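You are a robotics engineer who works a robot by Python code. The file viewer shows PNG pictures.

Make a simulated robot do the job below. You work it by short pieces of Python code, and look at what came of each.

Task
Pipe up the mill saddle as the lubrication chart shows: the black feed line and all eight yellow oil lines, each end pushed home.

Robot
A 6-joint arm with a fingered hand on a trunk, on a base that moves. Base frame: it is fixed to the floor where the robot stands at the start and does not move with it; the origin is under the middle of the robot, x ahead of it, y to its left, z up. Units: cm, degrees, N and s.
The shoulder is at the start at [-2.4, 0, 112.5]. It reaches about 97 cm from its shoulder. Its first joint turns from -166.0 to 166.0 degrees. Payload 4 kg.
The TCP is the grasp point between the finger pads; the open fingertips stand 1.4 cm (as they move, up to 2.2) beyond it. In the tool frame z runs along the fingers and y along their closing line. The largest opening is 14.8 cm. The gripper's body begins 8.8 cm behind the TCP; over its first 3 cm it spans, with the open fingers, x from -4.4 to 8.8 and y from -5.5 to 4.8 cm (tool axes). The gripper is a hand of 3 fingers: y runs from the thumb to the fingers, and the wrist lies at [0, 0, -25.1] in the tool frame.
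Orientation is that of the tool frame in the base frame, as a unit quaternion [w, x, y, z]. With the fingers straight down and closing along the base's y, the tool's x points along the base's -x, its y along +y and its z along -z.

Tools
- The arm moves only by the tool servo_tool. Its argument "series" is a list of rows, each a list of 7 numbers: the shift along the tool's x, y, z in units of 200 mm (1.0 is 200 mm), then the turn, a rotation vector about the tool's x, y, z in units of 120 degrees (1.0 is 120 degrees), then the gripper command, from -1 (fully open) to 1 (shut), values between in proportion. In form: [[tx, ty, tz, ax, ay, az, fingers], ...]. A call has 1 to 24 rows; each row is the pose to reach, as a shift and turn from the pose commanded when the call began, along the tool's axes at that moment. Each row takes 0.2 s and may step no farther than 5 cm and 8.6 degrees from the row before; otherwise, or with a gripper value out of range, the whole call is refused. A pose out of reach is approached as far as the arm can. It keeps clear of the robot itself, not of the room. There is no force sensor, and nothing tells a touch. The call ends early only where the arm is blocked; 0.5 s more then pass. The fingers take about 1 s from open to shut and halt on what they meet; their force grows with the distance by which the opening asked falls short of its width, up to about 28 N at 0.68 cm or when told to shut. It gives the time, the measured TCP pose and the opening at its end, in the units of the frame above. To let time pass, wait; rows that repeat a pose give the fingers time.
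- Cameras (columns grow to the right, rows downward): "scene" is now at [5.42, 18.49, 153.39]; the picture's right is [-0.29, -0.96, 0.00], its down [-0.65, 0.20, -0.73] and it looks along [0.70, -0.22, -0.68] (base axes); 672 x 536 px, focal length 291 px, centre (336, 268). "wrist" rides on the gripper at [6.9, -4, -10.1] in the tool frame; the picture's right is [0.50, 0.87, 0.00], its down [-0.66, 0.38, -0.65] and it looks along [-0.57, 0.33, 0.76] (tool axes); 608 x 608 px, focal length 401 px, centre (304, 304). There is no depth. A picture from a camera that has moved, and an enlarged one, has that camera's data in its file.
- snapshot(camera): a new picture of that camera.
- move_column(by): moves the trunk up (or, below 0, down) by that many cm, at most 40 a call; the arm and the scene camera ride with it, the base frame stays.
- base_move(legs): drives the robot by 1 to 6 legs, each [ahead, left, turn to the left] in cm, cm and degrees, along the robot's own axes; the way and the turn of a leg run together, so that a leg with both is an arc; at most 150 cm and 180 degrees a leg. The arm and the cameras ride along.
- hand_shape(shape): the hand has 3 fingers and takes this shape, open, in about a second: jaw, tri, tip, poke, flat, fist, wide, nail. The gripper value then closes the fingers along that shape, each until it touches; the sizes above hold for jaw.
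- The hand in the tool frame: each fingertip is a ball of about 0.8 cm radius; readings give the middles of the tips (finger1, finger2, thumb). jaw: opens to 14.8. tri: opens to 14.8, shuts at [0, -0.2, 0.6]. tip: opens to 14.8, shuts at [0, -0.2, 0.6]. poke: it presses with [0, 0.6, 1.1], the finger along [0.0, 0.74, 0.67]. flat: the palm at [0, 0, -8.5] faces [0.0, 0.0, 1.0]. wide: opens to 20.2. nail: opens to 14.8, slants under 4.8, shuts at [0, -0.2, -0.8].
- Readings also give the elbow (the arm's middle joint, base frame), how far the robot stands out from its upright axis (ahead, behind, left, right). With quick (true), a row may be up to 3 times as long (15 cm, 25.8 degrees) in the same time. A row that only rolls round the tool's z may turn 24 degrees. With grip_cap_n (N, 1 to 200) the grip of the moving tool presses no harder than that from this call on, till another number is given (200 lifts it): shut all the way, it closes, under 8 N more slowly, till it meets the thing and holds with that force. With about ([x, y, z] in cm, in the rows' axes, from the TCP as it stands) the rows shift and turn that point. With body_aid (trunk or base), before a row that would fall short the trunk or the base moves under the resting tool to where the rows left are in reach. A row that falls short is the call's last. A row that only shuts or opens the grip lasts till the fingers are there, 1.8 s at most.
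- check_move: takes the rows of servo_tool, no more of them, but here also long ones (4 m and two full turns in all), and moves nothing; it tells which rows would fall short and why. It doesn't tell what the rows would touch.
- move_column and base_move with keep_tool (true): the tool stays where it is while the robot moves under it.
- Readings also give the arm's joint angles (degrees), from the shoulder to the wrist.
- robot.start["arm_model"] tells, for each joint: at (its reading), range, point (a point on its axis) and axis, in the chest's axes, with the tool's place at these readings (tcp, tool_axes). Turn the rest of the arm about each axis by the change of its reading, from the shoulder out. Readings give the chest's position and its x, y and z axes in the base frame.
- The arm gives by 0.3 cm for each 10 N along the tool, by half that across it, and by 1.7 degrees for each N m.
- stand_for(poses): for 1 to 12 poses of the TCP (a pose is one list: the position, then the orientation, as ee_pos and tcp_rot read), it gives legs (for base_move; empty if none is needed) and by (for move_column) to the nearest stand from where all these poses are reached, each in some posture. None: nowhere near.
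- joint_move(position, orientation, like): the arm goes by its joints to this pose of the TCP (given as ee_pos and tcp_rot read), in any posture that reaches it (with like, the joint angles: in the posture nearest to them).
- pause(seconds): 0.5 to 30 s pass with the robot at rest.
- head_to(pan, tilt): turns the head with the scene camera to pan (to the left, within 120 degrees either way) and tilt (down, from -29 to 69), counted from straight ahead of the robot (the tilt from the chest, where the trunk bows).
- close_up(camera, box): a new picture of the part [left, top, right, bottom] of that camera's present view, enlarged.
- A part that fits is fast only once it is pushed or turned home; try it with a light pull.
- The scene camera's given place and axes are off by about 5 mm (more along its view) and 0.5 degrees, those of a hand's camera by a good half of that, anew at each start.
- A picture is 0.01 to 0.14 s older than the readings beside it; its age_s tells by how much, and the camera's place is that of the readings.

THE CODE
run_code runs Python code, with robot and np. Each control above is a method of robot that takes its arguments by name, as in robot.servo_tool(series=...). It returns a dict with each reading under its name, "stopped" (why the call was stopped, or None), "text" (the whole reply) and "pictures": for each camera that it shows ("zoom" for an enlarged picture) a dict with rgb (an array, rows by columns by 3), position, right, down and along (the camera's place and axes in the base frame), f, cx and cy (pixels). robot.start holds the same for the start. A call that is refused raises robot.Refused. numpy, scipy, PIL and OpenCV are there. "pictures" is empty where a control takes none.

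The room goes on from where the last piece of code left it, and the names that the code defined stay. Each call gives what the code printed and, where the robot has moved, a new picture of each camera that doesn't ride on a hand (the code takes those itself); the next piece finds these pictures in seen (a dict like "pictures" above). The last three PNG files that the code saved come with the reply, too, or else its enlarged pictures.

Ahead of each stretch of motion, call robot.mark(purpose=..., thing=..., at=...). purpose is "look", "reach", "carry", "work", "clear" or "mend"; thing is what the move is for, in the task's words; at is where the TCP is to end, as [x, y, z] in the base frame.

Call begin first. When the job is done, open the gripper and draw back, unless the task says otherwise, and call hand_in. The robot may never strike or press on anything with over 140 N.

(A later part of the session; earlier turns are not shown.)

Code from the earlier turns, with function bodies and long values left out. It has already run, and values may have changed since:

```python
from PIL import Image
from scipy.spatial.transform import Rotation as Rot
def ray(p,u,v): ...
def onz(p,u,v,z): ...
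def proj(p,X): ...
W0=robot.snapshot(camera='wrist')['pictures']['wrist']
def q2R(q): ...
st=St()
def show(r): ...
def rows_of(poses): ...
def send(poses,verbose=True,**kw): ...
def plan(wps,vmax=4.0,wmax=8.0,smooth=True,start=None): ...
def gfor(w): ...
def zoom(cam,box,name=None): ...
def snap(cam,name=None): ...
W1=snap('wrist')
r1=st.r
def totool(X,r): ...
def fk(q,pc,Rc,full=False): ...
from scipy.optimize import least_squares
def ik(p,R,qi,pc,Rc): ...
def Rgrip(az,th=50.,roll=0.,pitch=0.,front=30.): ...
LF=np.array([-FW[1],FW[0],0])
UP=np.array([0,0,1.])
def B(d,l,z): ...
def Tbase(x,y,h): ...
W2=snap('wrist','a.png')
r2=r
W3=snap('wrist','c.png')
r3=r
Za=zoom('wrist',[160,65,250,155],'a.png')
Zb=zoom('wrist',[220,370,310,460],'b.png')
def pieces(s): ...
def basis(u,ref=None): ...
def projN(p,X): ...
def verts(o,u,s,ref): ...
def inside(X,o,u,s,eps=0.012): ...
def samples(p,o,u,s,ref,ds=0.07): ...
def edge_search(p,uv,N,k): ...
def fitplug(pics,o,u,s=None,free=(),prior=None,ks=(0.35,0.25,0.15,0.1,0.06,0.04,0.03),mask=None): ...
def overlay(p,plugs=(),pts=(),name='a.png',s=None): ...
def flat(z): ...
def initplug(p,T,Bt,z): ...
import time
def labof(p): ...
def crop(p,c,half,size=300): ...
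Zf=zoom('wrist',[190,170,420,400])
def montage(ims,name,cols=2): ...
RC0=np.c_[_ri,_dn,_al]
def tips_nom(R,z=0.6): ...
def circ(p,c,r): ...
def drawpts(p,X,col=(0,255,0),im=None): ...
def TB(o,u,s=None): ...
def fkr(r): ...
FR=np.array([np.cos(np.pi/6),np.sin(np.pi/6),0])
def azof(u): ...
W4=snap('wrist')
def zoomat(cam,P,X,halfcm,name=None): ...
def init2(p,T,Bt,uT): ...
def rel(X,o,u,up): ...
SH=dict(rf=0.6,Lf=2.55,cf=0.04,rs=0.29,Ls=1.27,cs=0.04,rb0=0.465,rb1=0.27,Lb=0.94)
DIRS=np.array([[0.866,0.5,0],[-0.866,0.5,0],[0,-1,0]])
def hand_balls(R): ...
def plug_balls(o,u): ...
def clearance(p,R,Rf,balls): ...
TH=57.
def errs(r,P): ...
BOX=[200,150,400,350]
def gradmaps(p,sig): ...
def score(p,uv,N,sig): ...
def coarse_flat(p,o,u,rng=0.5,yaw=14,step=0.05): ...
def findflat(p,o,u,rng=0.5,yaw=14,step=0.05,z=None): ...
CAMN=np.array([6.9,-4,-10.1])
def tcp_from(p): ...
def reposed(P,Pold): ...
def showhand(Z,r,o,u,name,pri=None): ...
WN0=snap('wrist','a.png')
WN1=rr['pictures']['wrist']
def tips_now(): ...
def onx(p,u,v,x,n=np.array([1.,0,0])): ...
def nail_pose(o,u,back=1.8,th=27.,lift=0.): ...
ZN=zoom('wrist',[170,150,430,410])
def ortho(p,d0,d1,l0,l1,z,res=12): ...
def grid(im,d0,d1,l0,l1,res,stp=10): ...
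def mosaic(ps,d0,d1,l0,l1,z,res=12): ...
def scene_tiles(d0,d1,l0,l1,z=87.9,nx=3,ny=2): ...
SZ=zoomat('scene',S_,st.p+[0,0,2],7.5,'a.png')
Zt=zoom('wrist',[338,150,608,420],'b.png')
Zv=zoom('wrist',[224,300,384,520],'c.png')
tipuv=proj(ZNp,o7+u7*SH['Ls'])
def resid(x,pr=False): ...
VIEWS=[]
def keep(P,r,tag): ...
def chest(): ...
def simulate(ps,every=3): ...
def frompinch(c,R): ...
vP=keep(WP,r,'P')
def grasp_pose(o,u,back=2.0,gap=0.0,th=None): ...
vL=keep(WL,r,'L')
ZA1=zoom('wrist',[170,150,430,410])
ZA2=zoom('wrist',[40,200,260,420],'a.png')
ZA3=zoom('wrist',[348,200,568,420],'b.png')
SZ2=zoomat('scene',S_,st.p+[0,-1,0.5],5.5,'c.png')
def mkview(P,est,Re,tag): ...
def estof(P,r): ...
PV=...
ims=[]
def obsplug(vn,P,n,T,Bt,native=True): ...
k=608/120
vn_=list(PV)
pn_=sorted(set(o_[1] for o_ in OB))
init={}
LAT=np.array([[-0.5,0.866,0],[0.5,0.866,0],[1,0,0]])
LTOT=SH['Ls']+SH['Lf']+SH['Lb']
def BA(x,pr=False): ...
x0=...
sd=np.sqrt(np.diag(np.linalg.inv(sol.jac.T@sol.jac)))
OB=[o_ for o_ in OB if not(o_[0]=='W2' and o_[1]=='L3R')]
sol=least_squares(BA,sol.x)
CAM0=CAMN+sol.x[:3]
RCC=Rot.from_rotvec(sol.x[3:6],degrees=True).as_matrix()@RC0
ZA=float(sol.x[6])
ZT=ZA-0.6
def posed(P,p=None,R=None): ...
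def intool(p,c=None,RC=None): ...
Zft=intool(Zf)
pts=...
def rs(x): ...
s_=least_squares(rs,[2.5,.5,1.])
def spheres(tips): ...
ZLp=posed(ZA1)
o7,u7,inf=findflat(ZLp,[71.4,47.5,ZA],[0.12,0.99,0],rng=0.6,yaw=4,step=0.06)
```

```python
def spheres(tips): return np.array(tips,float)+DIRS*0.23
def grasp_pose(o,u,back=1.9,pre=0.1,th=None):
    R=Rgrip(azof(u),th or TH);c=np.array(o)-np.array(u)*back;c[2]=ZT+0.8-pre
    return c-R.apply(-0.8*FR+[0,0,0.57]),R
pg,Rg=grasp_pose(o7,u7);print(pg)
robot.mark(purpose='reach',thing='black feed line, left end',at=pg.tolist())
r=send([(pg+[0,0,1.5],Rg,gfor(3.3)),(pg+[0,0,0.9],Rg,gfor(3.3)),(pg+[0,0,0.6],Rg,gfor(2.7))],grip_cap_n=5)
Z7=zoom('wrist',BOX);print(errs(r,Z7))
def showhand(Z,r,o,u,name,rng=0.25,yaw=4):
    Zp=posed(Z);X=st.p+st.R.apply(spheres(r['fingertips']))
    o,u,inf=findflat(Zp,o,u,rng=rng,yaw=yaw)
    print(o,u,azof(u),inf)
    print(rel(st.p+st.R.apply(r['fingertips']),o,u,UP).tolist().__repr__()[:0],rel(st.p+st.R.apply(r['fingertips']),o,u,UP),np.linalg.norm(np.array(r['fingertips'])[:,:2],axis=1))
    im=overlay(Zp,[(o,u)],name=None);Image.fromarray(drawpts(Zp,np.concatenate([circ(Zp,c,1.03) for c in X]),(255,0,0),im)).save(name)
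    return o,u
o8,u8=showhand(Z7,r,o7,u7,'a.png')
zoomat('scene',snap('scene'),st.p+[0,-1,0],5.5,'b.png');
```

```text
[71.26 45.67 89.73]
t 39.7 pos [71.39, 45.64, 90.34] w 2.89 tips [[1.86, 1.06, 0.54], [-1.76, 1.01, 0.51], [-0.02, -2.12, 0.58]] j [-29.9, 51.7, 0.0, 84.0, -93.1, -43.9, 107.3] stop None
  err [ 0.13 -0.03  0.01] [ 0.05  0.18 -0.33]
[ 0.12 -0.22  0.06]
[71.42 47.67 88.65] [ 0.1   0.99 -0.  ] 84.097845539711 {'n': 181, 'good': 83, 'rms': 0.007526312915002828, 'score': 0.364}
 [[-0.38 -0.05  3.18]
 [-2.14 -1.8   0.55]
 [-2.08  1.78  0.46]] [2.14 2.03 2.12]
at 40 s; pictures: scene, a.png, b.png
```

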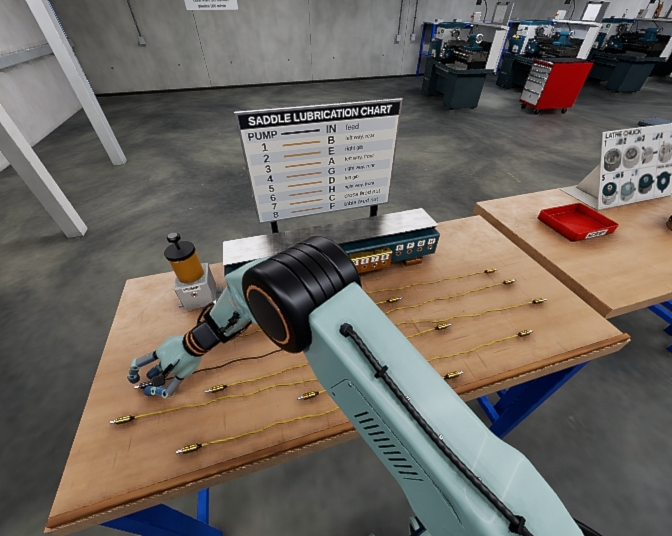

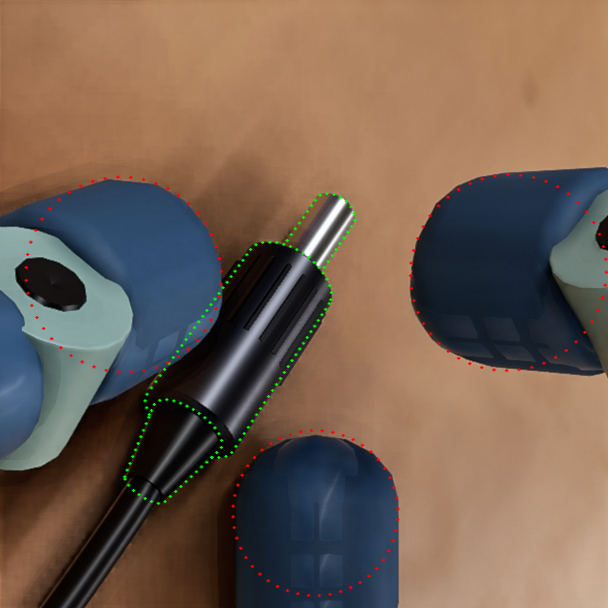

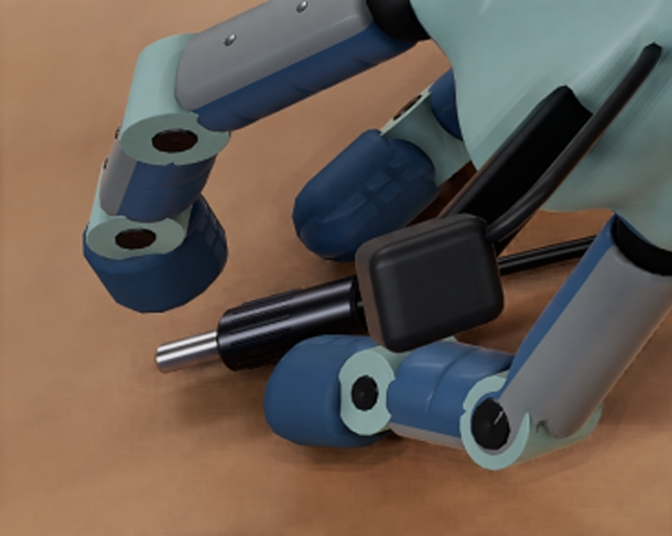

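```python
pg,Rg=grasp_pose(o8,u8);print(pg)
r=send([(pg+[0,0,0.25],Rg,gfor(2.2)),(pg+[0,0,0.12],Rg,gfor(2.2))])
Z7=zoom('wrist',BOX);print(errs(r,Z7))
o8b,u8b=showhand(Z7,r,o8,u8,'a.png')
Zp=posed(Z7);oo,uu,_,inf=fitplug([Zp],o8b,u8b,prior=lambda o,u:np.array([u[2]/0.003]),ks=(0.05,0.03));print(oo,inf)
zoomat('scene',snap('scene'),st.p+[0,-1,0],5.5,'b.png');
```

```text
[71.22 45.74 89.73]
t 40.6 pos [71.27, 45.54, 89.78] w 2.22 tips [[1.36, 0.83, 0.4], [-1.47, 0.84, 0.41], [0.01, -1.72, 0.55]] j [-30.0, 52.4, 0.0, 83.4, -93.4, -44.2, 107.2] stop None
  err [ 0.05 -0.2  -0.07] [-0.    0.18 -0.33]
[ 0.08 -0.19  0.07]
[71.26 47.57 88.65] [0.18 0.98 0.  ] 79.46755891874331 {'n': 180, 'good': 45, 'rms': 0.007564577808990082, 'score': 0.266}
 [[-0.61 -0.23  2.32]
 [-1.82 -1.76  0.26]
 [-1.94  1.2   0.19]] [1.59 1.69 1.72]
[71.14 47.44 88.8 ] {'n': 180, 'good': 47, 'rms': 0.007216414770004823}
at 41 s; pictures: scene, a.png, b.png
```

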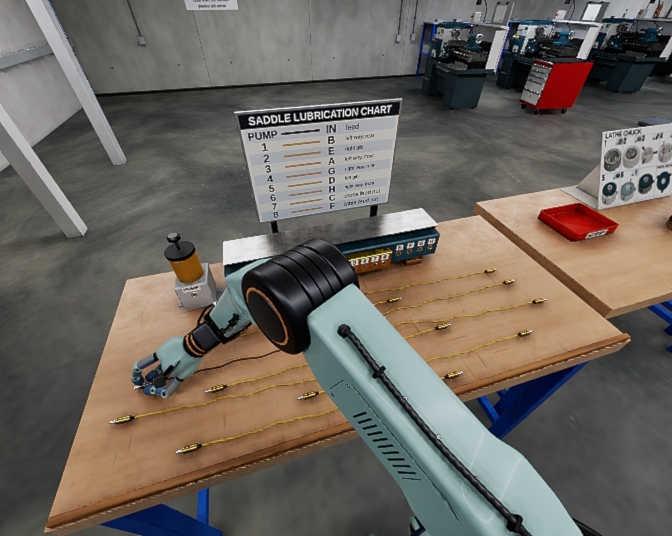

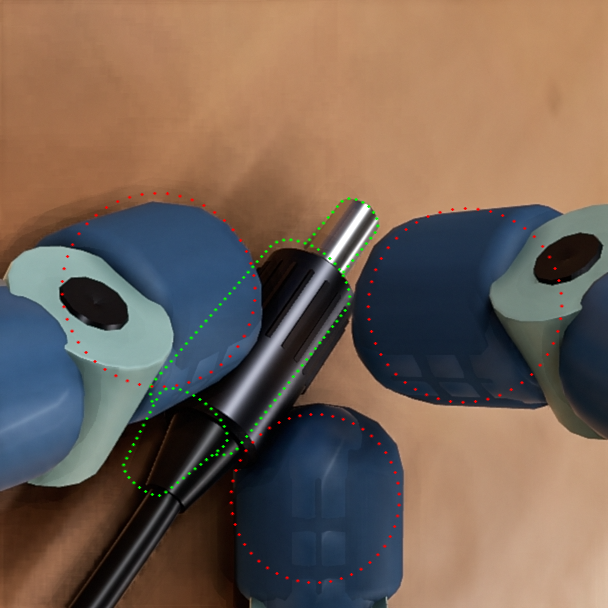

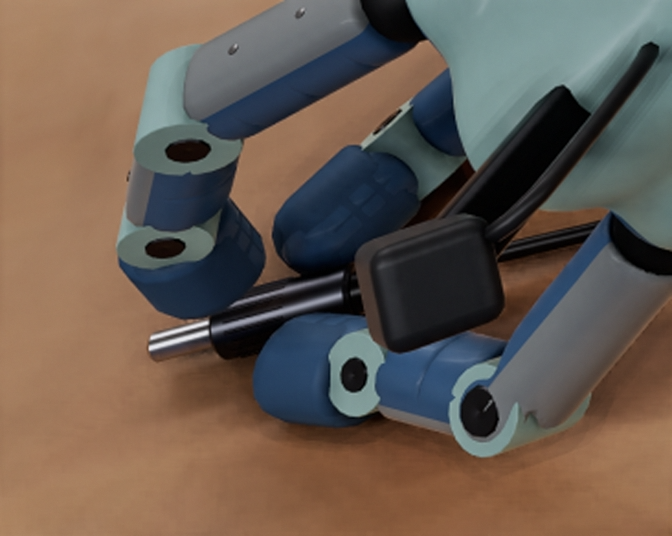

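```python
r=send([(pg+[0,0,-0.1],Rg,st.g)])
Z8=zoom('wrist',BOX,'a.png');print(errs(r,Z8))
a=np.asarray(Z7['rgb']).astype(float);b=np.asarray(Z8['rgb']).astype(float)
Image.fromarray(np.dstack([a.mean(2),b.mean(2),b.mean(2)]).astype(np.uint8)).save('b.png')
```

```text
t 41.1 pos [71.35, 45.57, 89.87] w 2.1 tips [[1.57, 0.84, 0.57], [-1.63, 0.86, 0.6], [-0.02, -1.72, 0.61]] j [-29.9, 52.4, 0.0, 83.4, -93.4, -44.3, 107.2] stop None
  err [ 0.13 -0.17  0.24] [-0.    0.18 -0.33]
[ 0.12 -0.25  0.36]
at 41 s; pictures: scene, a.png, b.png
```

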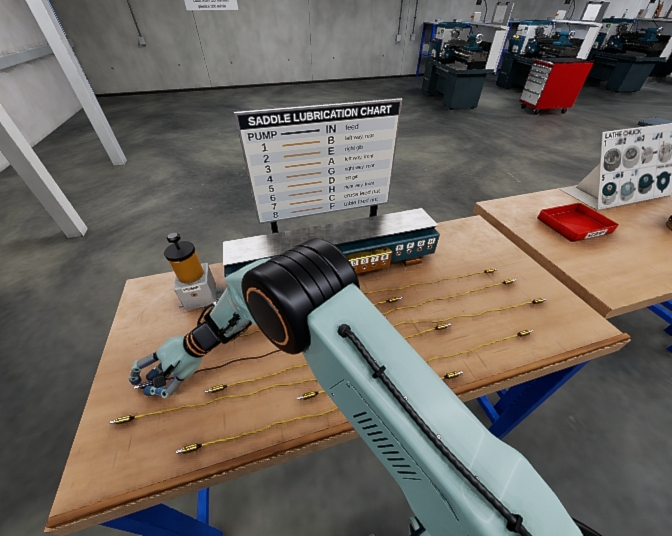

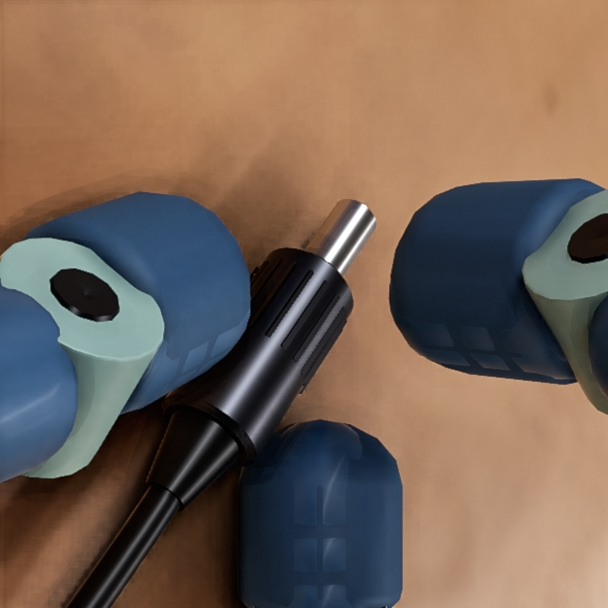

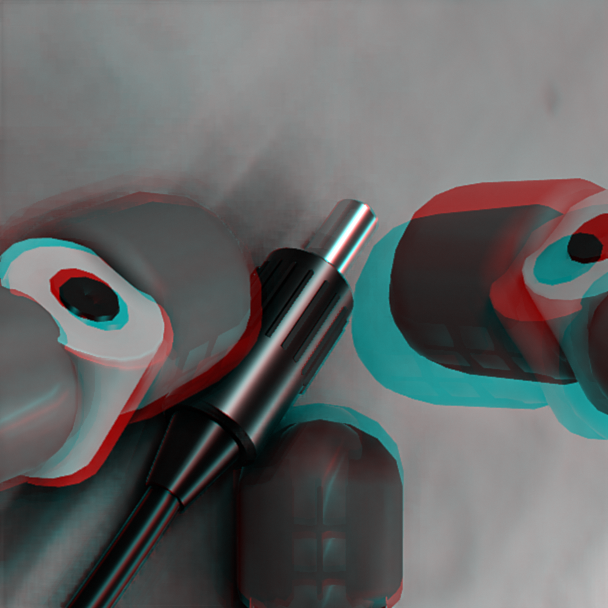

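```python
r=send([(pg+[0,0,-0.35],Rg,st.g)])
Z9=zoom('wrist',BOX);print(errs(r,Z9))
a=np.asarray(Z8['rgb']).astype(float);b=np.asarray(Z9['rgb']).astype(float)
Image.fromarray(np.dstack([a.mean(2),b.mean(2),b.mean(2)]).astype(np.uint8)).save('a.png')
zoomat('scene',snap('scene'),st.p+[0,-2,0],6,'b.png');
```

```text
t 41.6 pos [71.34, 45.6, 89.82] w 2.23 tips [[1.57, 0.84, 0.57], [-1.45, 1.09, 0.6], [-0.02, -1.72, 0.49]] j [-29.9, 52.6, 0.0, 83.3, -93.1, -44.4, 106.9] stop None
  err [ 0.12 -0.14  0.44] [ 0.32  0.21 -0.44]
[ 0.12 -0.16  0.53]
at 42 s; pictures: scene, a.png, b.png
```

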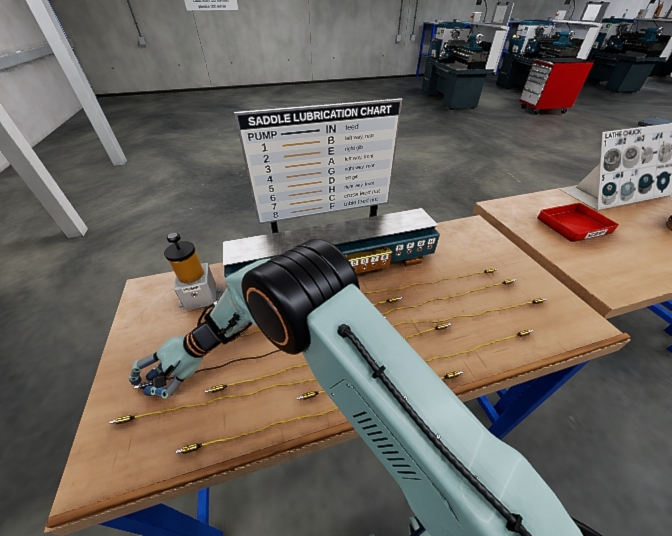

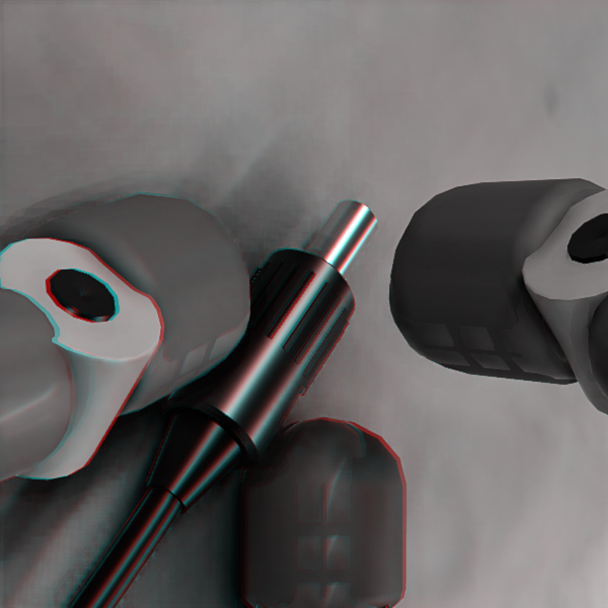

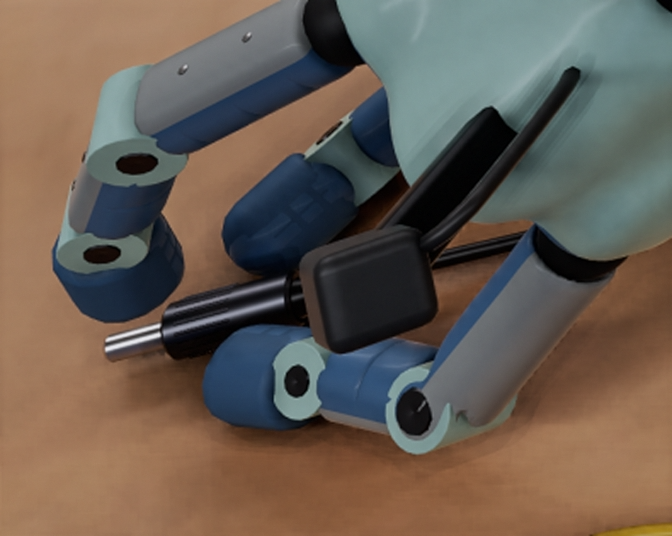

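```python
r=send([(pg+[0,0,0.05],Rg,st.g),(pg+[0,0,0.0],Rg,1.0),(pg+[0,0,0.0],Rg,1.0)],grip_cap_n=5)
Z8=zoom('wrist',BOX,'a.png');print(errs(r,Z8))
robot.mark(purpose='carry',thing='black feed line to port PUMP',at=B(82,44.5,95).tolist())
r=send([(pg+[0,0,z],Rg,1.0) for z in(0.4,1.0,1.7,2.2)])
Z9=zoom('wrist',BOX,'b.png');zoomat('scene',snap('scene'),st.p+[0,-2,-1],6,'c.png');
```

```text
t 42.7 pos [71.19, 45.72, 89.69] w 0.94 tips [[0.85, 0.39, 0.56], [-1.39, 0.89, 0.6], [0.0, -1.46, 0.56]] j [-30.0, 52.5, 0.0, 83.4, -93.3, -44.1, 107.1] stop None
  err [-0.03 -0.02 -0.04] [-0.03  0.32 -0.26]
[ 0.06 -0.02  0.06]
t 44.0 pos [71.23, 45.68, 91.98] w 0.0 tips [[0.37, 0.43, 0.67], [-0.8, 0.46, 0.69], [0.01, -0.79, 0.66]] j [-30.2, 49.8, 0.0, 84.4, -94.9, -44.1, 109.5] stop None
  err [ 0.01 -0.06  0.05] [-0.14  0.15 -0.36]
at 44 s; pictures: scene, a.png, b.png, c.png
```

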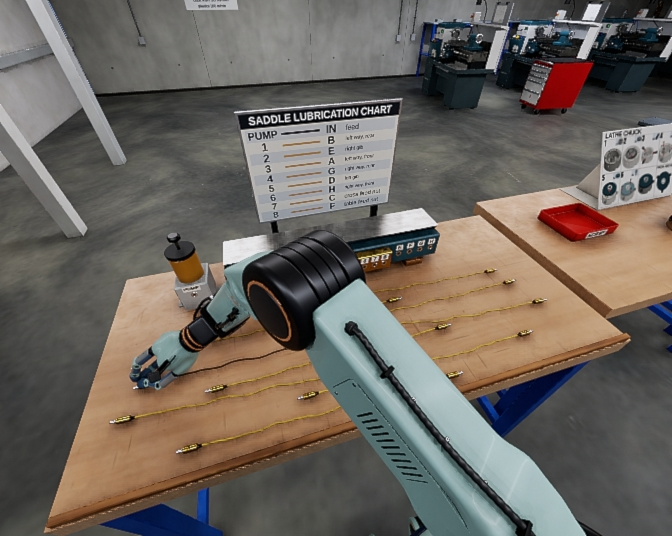

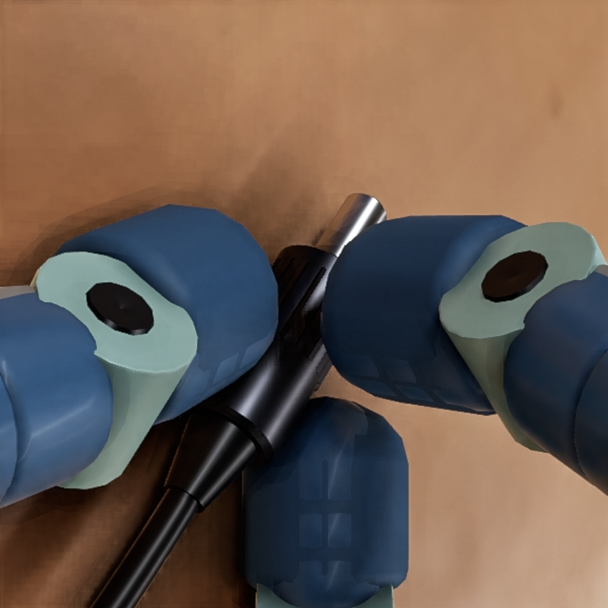

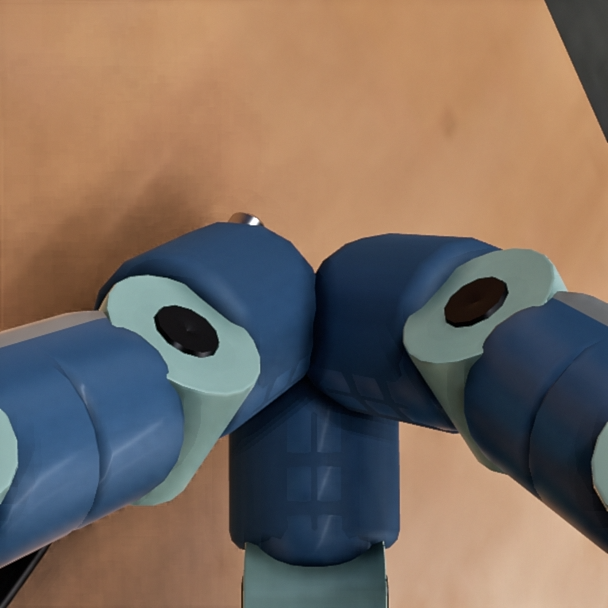

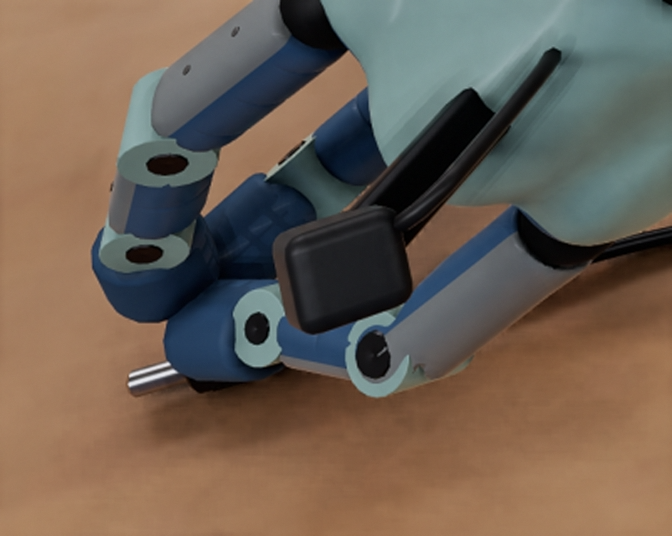

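```python
Z8p=posed(Z8,pg+[0.06,-0.02,0.06],Rg);Z9p=posed(Z9)
print('before',o8+u8*SH['Ls'],'closed',onz(Z8p,366,208,ZA),onz(Z8p,180,501,ZA),'after',onz(Z9p,246,229,ZA))
oc,uc=initplug(Z8p,(366,208),(180,501),ZA);oc,uc,_,inf=fitplug([Z8p],oc,uc,prior=lambda o,u:np.array([(o[2]-ZA)/0.1,u[2]/0.03]),ks=(0.05,0.03));print(oc,uc,inf)
print(rel(pg+[0.06,-0.02,0.06]+Rg.apply([[0.85,0.39,0.56],[-1.39,0.89,0.6],[0.0,-1.46,0.56]]),oc,uc,UP))
overlay(Z8p,[(oc,uc)],name='a.png');snap('wrist','b.png');
```

```text
before [71.55 48.93 88.65] closed [71.54 48.92 88.64] [71.21 44.18 88.64] after [71.45 48.83 88.64]
len 4.7484525345199335
[71.63 47.85 88.42] [0.04 1.   0.03] {'n': 183, 'good': 56, 'rms': 0.005356627827341476}
[[-1.1   0.29  1.88]
 [-2.13 -1.2   0.48]
 [-1.98  1.53  0.52]]
at 44 s; pictures: a.png, b.png
```

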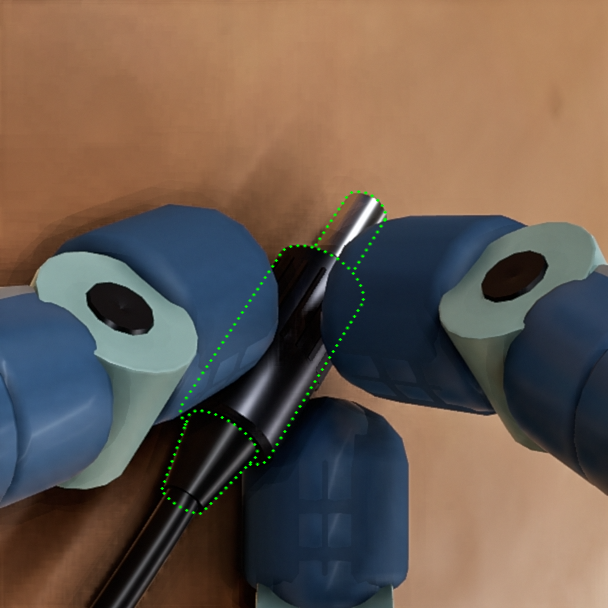

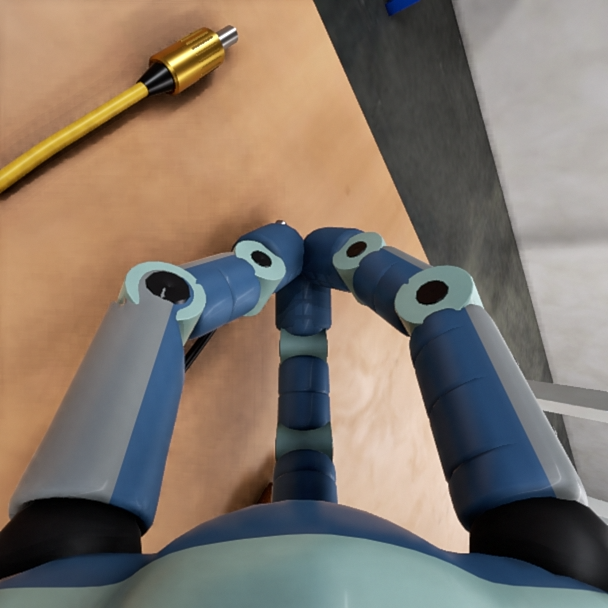

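```python
u=np.array([0.075,0.997,0]);o=np.array([71.5,48.88,ZA])-u*SH['Ls']
pg,Rg=grasp_pose(o,u,back=1.7)
robot.mark(purpose='mend',thing='black feed line, left end',at=pg.tolist())
r=send([(pg+[0,0,1.9],Rg,gfor(2.8)),(pg+[0,0,1.2],Rg,gfor(2.8)),(pg+[0,0,0.7],Rg,gfor(2.8))],grip_cap_n=200)
Z7=zoom('wrist',BOX);print(errs(r,Z7))
o8,u8=showhand(Z7,r,o,u,'a.png',rng=0.2,yaw=3)
```

```text
t 45.2 pos [71.43, 45.74, 90.42] w 2.8 tips [[1.8, 1.13, 0.55], [-1.9, 1.01, 0.63], [0.04, -2.17, 0.6]] j [-29.8, 52.5, 0.0, 81.8, -96.6, -45.6, 109.4] stop None
  err [ 0.16 -0.14 -0.01] [-0.13  0.26 -0.01]
[ 0.12 -0.17  0.02]
[71.35 47.72 88.65] [ 0.07  1.   -0.  ] 85.9273940328775 {'n': 181, 'good': 95, 'rms': 0.006560433630907577, 'score': 0.376}
 [[-0.22 -0.14  3.26]
 [-1.94 -1.88  0.48]
 [-1.9   1.84  0.57]] [2.13 2.15 2.17]
at 45 s; pictures: scene, a.png
```

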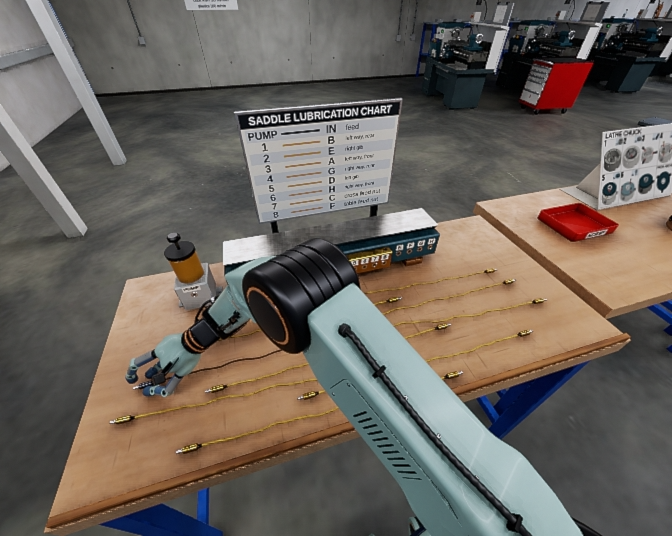

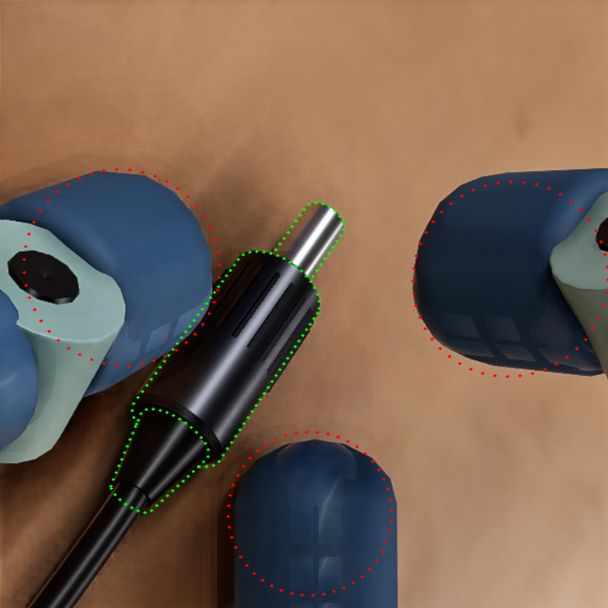

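```python
pg,Rg=grasp_pose(o8,u8,back=1.75,pre=0.12)
r=send([(pg+[0,0,0.2],Rg,st.g),(pg,Rg,st.g),(pg,Rg,1.0)])
time.sleep(1.5)
Z8=zoom('wrist',BOX,'a.png');print(errs(r,Z8),tips_now())
zoomat('scene',snap('scene'),st.p+[0,-1,0],5.5,'b.png');
```

```text
t 46.4 pos [71.45, 45.86, 89.77] w 1.02 tips [[1.22, 0.72, 0.63], [-1.35, 0.93, 0.69], [0.07, -1.28, 0.59]] j [-29.8, 53.3, 0.0, 81.3, -96.2, -45.5, 108.9] stop None
  err [ 0.23 -0.07  0.06] [-0.13  0.26 -0.24]
[ 0.24 -0.12  0.1 ] [[ 0.69  0.53  0.61]
 [-1.29  0.96  0.5 ]
 [-0.05 -1.33  0.57]]
at 47 s; pictures: scene, a.png, b.png
```

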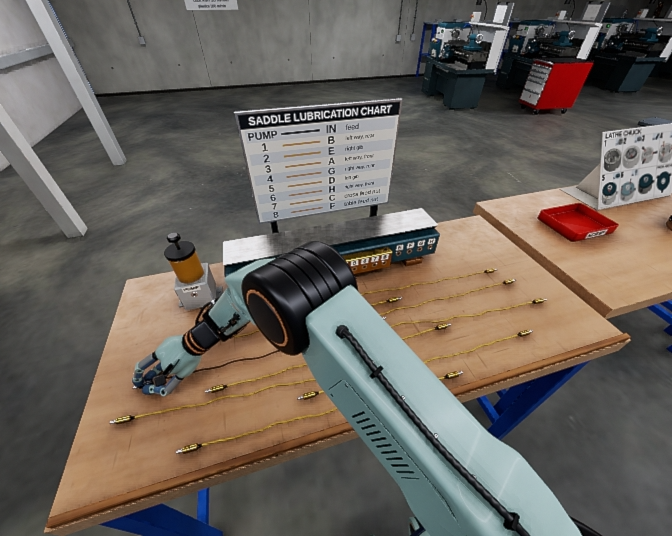

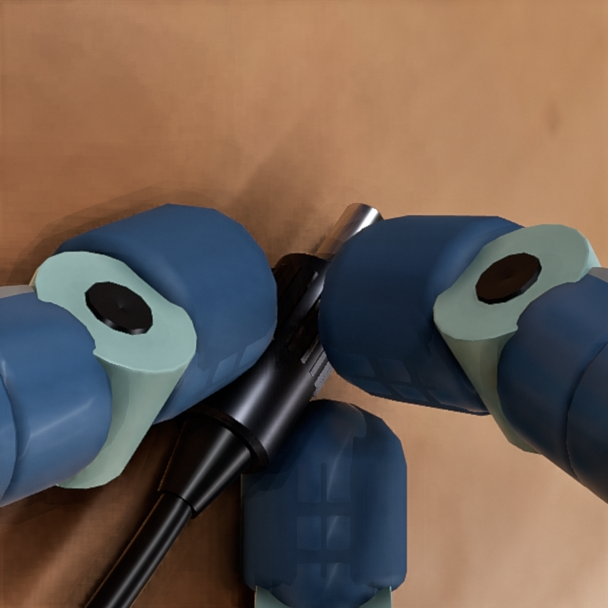

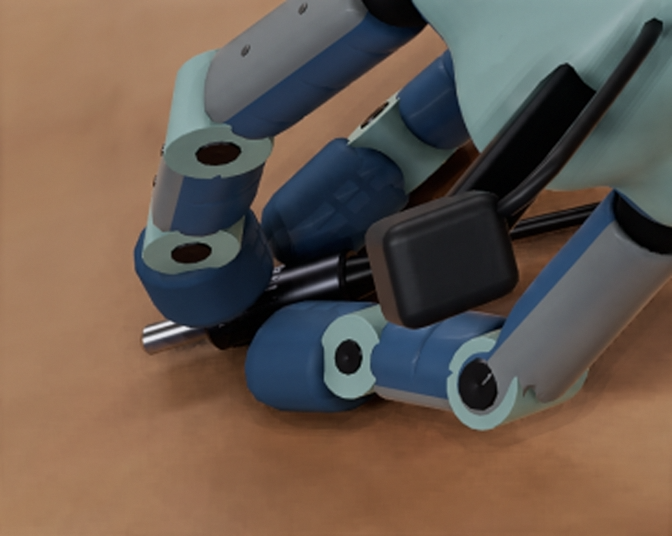

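```python
def diffim(A,Bp,name):
    a=np.asarray(A['rgb']).astype(float).mean(2);b=np.asarray(Bp['rgb']).astype(float).mean(2)
    Image.fromarray(np.clip(np.dstack([a,b,b])*1.3,0,255).astype(np.uint8)).save(name)
time.sleep(2);Z8b=zoom('wrist',BOX);print(tips_now())
robot.mark(purpose='carry',thing='black feed line to port PUMP',at=B(82,44.5,95).tolist())
r=send([(pg+[0,0,0.2],Rg,1.0),(pg+[0,0,0.4],Rg,1.0)])
Z9=zoom('wrist',BOX,'a.png');print(errs(r,Z9));diffim(Z8b,Z9,'b.png');diffim(Z8,Z8b,'c.png')
```

```text
[[ 0.69  0.53  0.61]
 [-1.29  0.96  0.5 ]
 [-0.05 -1.33  0.57]]
t 47.7 pos [71.51, 45.78, 90.28] w 0.18 tips [[0.51, 0.23, 0.47], [-0.69, 0.73, 0.6], [-0.03, -1.07, 0.63]] j [-29.9, 52.8, 0.0, 81.5, -96.4, -45.4, 109.3] stop None
  err [ 0.29 -0.15  0.17] [-0.13  0.26 -0.24]
[ 0.2  -0.12  0.16]
at 48 s; pictures: scene, a.png, b.png, c.png
```

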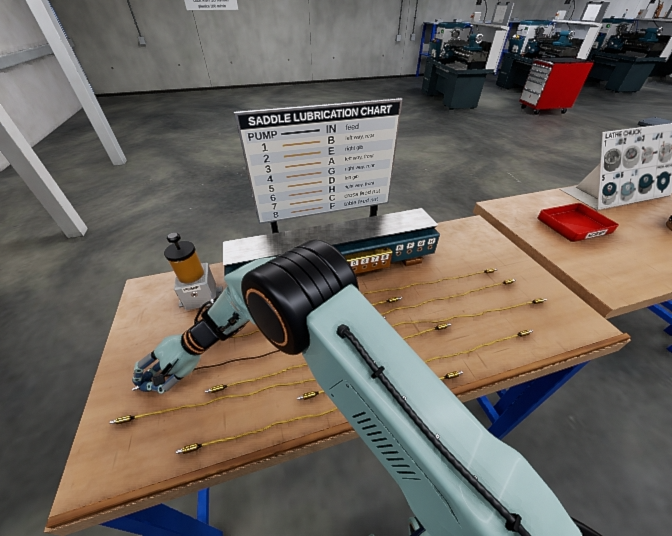

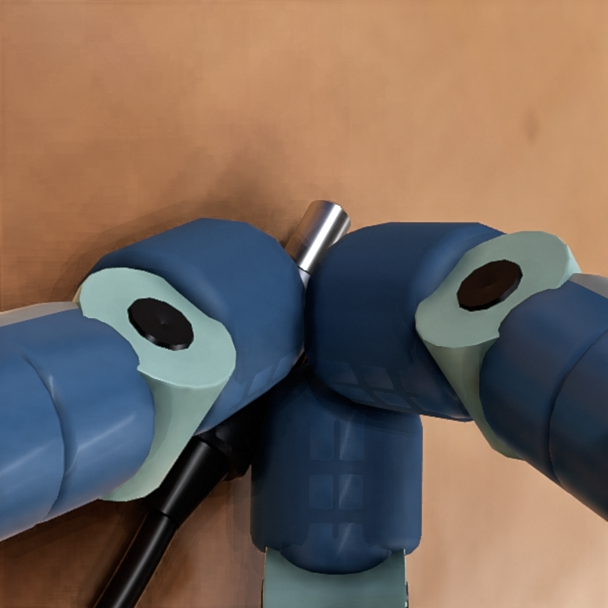

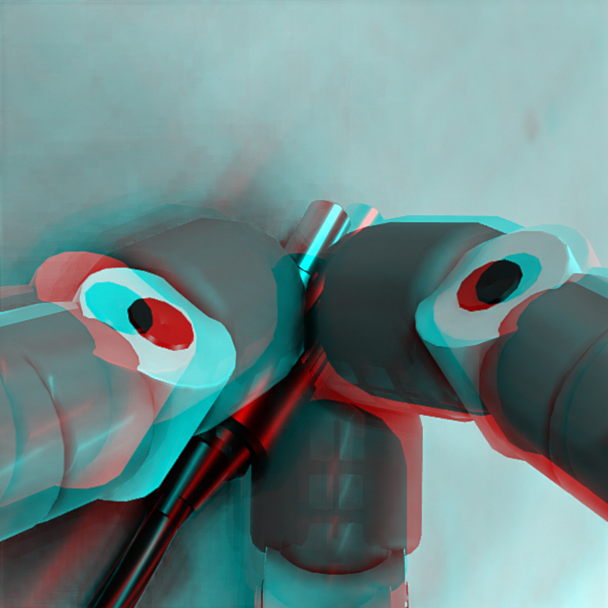

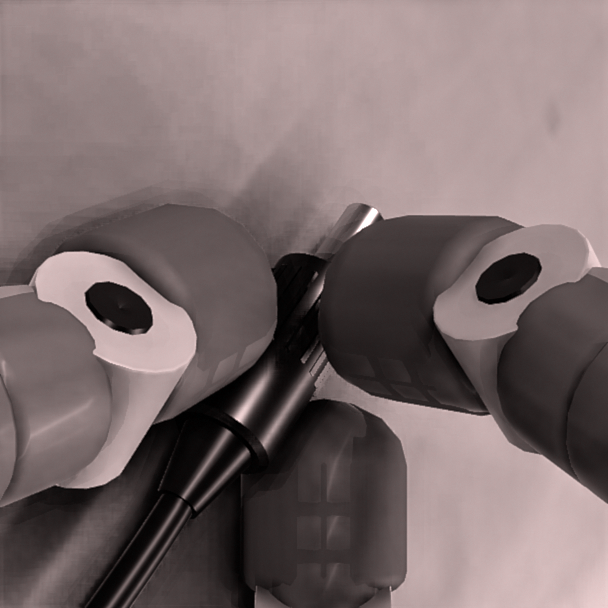

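```python
def nail_pose(o,u,back=1.8,th=27.,z=89.2):
    R=Rgrip(azof(u),th);c=np.array(o)-np.array(u)*back
    p=c-R.apply(-0.7*FR+[0,0,-0.4]);p[2]=z
    return p,R
pn,Rn=nail_pose(o8,u8)
robot.mark(purpose='mend',thing='black feed line, left end',at=pn.tolist())
r=send(plan([(pg+[0,0,1.5],Rg,gfor(4)),(pn+[0,0,4],Rn,gfor(8))],vmax=2))
r=robot.hand_shape(shape='nail');st.g=-1.;st.r=r
WN=snap('wrist');WNp=posed(WN);q=zoomat('wrist',WNp,o8-u8*1.1,3.2);q=posed(q)
o7,u7,inf=findflat(q,o8,u8,rng=0.4,yaw=6);print(o7,u7,inf);overlay(q,[(o7,u7)],name='a.png')
pn,Rn=nail_pose(o7,u7)
r=send([(pn+[0,0,3.5],Rn,gfor(2.9)),(pn+[0,0,3],Rn,gfor(2.9)),(pn+[0,0,2.4],Rn,gfor(2.9)),(pn+[0,0,1.8],Rn,gfor(2.9)),(pn+[0,0,1.1],Rn,gfor(2.9)),(pn+[0,0,0.5],Rn,gfor(2.9))])
BOX=[190,160,420,390]
Z7=zoom('wrist',BOX);print(errs(r,Z7),tips_now())
o8,u8=showhand(Z7,r,o7,u7,'b.png',rng=0.2,yaw=3)
zoomat('scene',snap('scene'),st.p+[0,-1,0],6,'c.png');
```

```text
t 50.1 pos [71.26, 46.59, 93.28] w 7.89 tips [[4.08, 2.4, 0.55], [-4.05, 2.34, 0.66], [-0.05, -4.74, 0.71]] j [-38.9, 49.5, 0.0, 66.5, -155.4, -44.8, 169.7] stop None
  err [-0.02 -0.13  0.08] [-0.02  0.22  0.02]
[71.17 47.85 88.65] [-0.05  1.    0.  ] {'n': 186, 'good': 108, 'rms': 0.00621483265746557, 'score': 0.432}
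t 52.7 pos [71.27, 46.95, 89.9] w 4.9 tips [[2.39, 1.39, -0.73], [-2.14, 1.35, -0.84], [0.03, -4.05, 0.01]] j [-38.2, 55.1, 0.0, 60.7, -154.5, -48.9, 162.7] stop None
  err [0.05 0.09 0.2 ] [-0.56  0.81 -0.41]
[0.2  0.07 0.18] [[ 1.94  1.19 -0.86]
 [-2.05  1.13 -0.84]
 [-0.07 -2.47 -0.88]]
[71.03 47.65 88.64] [-0.06  1.    0.  ] 93.57822097434405 {'n': 185, 'good': 84, 'rms': 0.007037726983579226, 'score': 0.453}
 [[ 1.33 -0.17  2.96]
 [-2.26 -2.37  1.27]
 [-2.55  3.4   0.14]] [2.76 2.53 4.05]
at 53 s; pictures: scene, a.png, b.png, c.png
```

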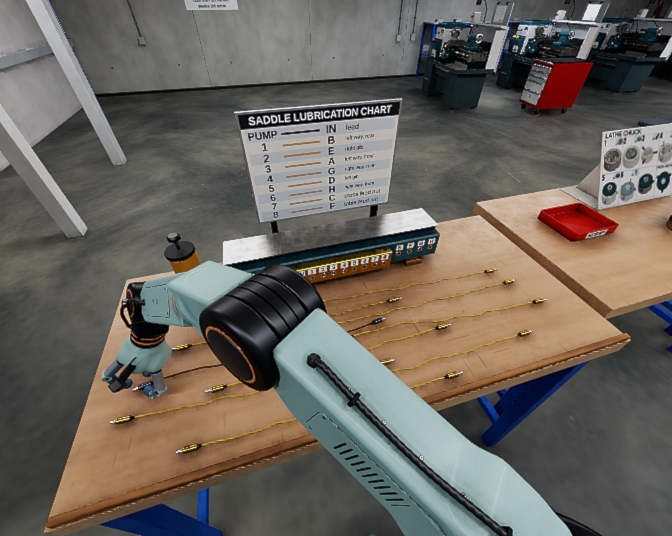

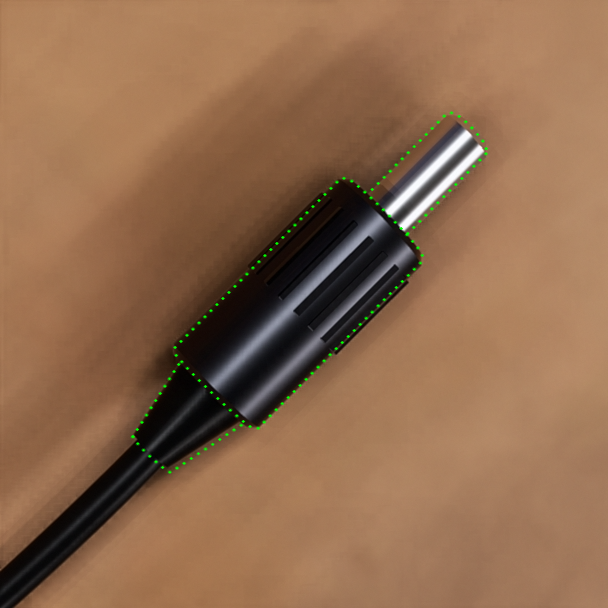

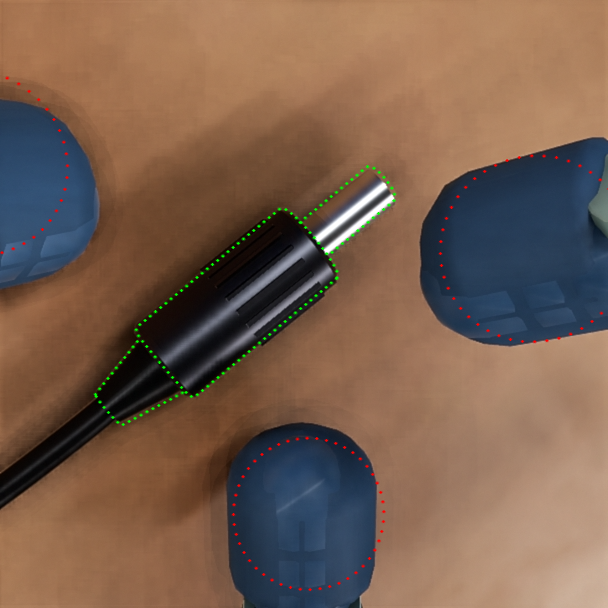

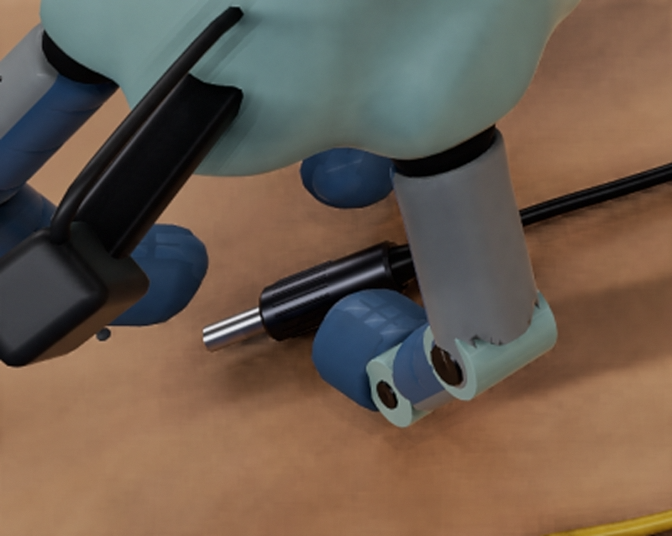

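```python
time.sleep(2);print(tips_now())
Z7=zoom('wrist',BOX);Z7p=posed(Z7);o8,u8,inf=findflat(Z7p,o8,u8,rng=0.3,yaw=3);print(o8,u8,inf);overlay(Z7p,[(o8,u8)],name='a.png')
pn,Rn=nail_pose(o8,u8)
r=send([(pn+[0,0,0.1],Rn,st.g),(pn+[0,0,-0.3],Rn,st.g)],grip_cap_n=5)
Z8=zoom('wrist',BOX,'b.png');print(errs(r,Z8));diffim(Z7,Z8,'c.png')
```

```text
[[ 1.94  1.19 -0.86]
 [-2.05  1.13 -0.84]
 [-0.07 -2.47 -0.88]]
[71.01 47.62 88.64] [-0.06  1.    0.  ] {'n': 185, 'good': 78, 'rms': 0.006279006626019407, 'score': 0.419}
t 54.0 pos [71.29, 46.58, 88.93] w 2.92 tips [[2.04, 1.1, -0.74], [-1.96, 1.08, -0.81], [0.01, -2.15, -0.84]] j [-37.9, 55.1, 0.0, 62.6, -153.2, -46.9, 159.8] stop None
  err [ 0.22 -0.05  0.03] [-0.05  0.03 -0.12]
[ 0.23 -0.08  0.03]
at 54 s; pictures: scene, a.png, b.png, c.png
```

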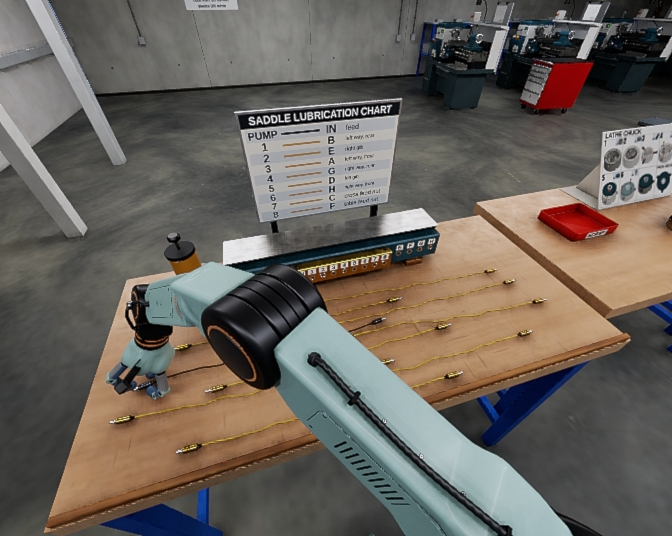

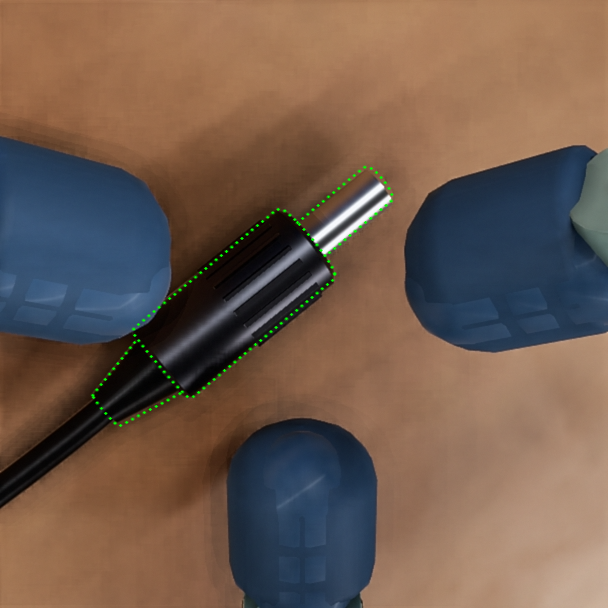

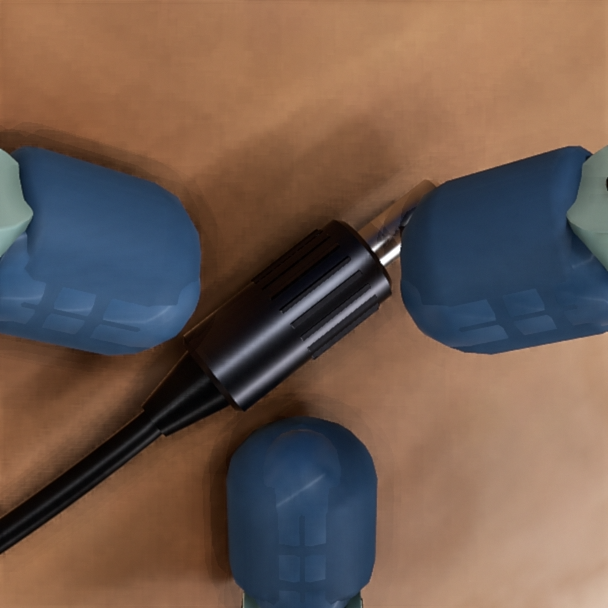

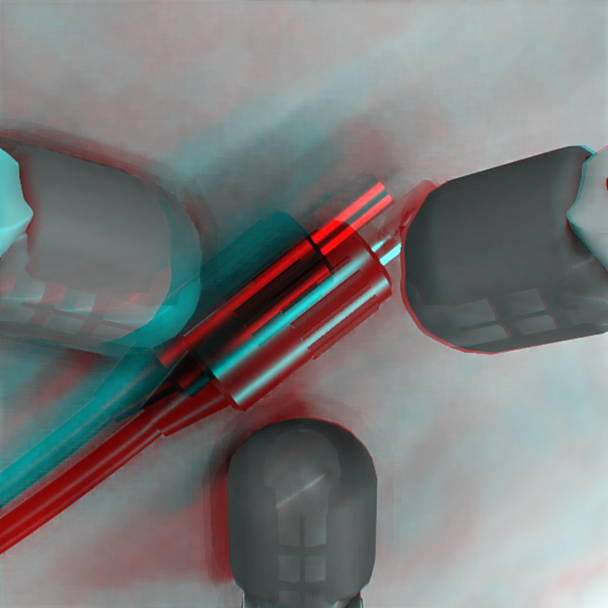

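```python
r=send([(pn+[0,0,-0.6],Rn,st.g),(pn+[0,0,-0.75],Rn,st.g)])
Z9=zoom('wrist',BOX);print(errs(r,Z9))
o9,u9=showhand(Z9,r,o8,u8,'a.png',rng=0.3,yaw=3)
Zp=posed(Z9);oo,uu,_,inf=fitplug([Zp],o9,u9,prior=lambda o,u:np.array([u[2]/0.003]),ks=(0.08,0.05,0.03));print(oo,inf)
```

```text
t 54.6 pos [71.23, 46.61, 88.68] w 2.93 tips [[2.04, 1.1, -0.74], [-1.96, 1.08, -0.81], [-0.02, -2.12, -0.92]] j [-37.9, 55.5, 0.0, 62.3, -153.2, -46.8, 159.8] stop None
  err [ 0.16 -0.02  0.23] [-0.05  0.03 -0.12]
[ 0.16 -0.02  0.26]
[70.9  47.7  88.64] [-0.09  1.    0.  ] 94.96355360830573 {'n': 187, 'good': 78, 'rms': 0.008244166408591264, 'score': 0.328}
 [[ 0.65 -0.05  1.52]
 [-2.52 -1.97  0.  ]
 [-2.42  1.77  0.14]] [2.32 2.24 2.12]
[70.94 47.71 88.59] {'n': 187, 'good': 79, 'rms': 0.008333538013756947}
at 55 s; pictures: scene, a.png
```

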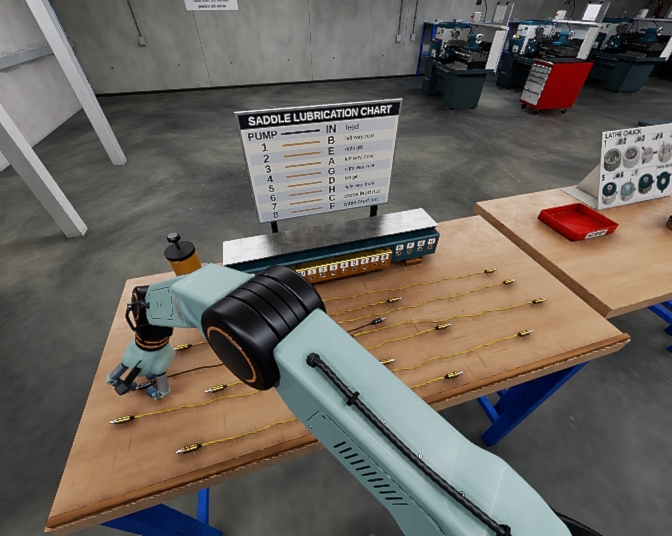

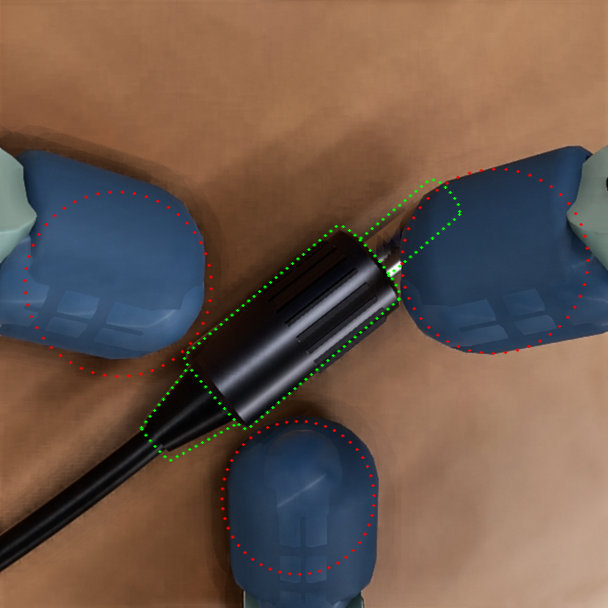

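```python
p2=pn+u9*0.3;p2[2]=88.56
r=send([(p2+[0,0,0.25],Rn,st.g),(p2,Rn,st.g),(p2,Rn,1.0)],grip_cap_n=5)
time.sleep(2)
Z8=zoom('wrist',BOX,'a.png');print(errs(r,Z8),tips_now())
zoomat('scene',snap('scene'),st.p+[0,-1,0],5.5,'b.png');
```

```text
t 55.9 pos [71.29, 46.96, 88.68] w 1.29 tips [[1.34, 0.76, -0.75], [-1.21, 0.72, -0.81], [0.01, -1.47, -0.86]] j [-38.2, 55.8, 0.0, 61.7, -153.4, -47.0, 160.3] stop None
  err [0.24 0.03 0.12] [-0.05  0.03 -0.12]
[0.24 0.02 0.14] [[ 1.27  0.75 -0.75]
 [-1.25  0.77 -0.85]
 [-0.03 -1.42 -0.87]]
at 56 s; pictures: scene, a.png, b.png
```

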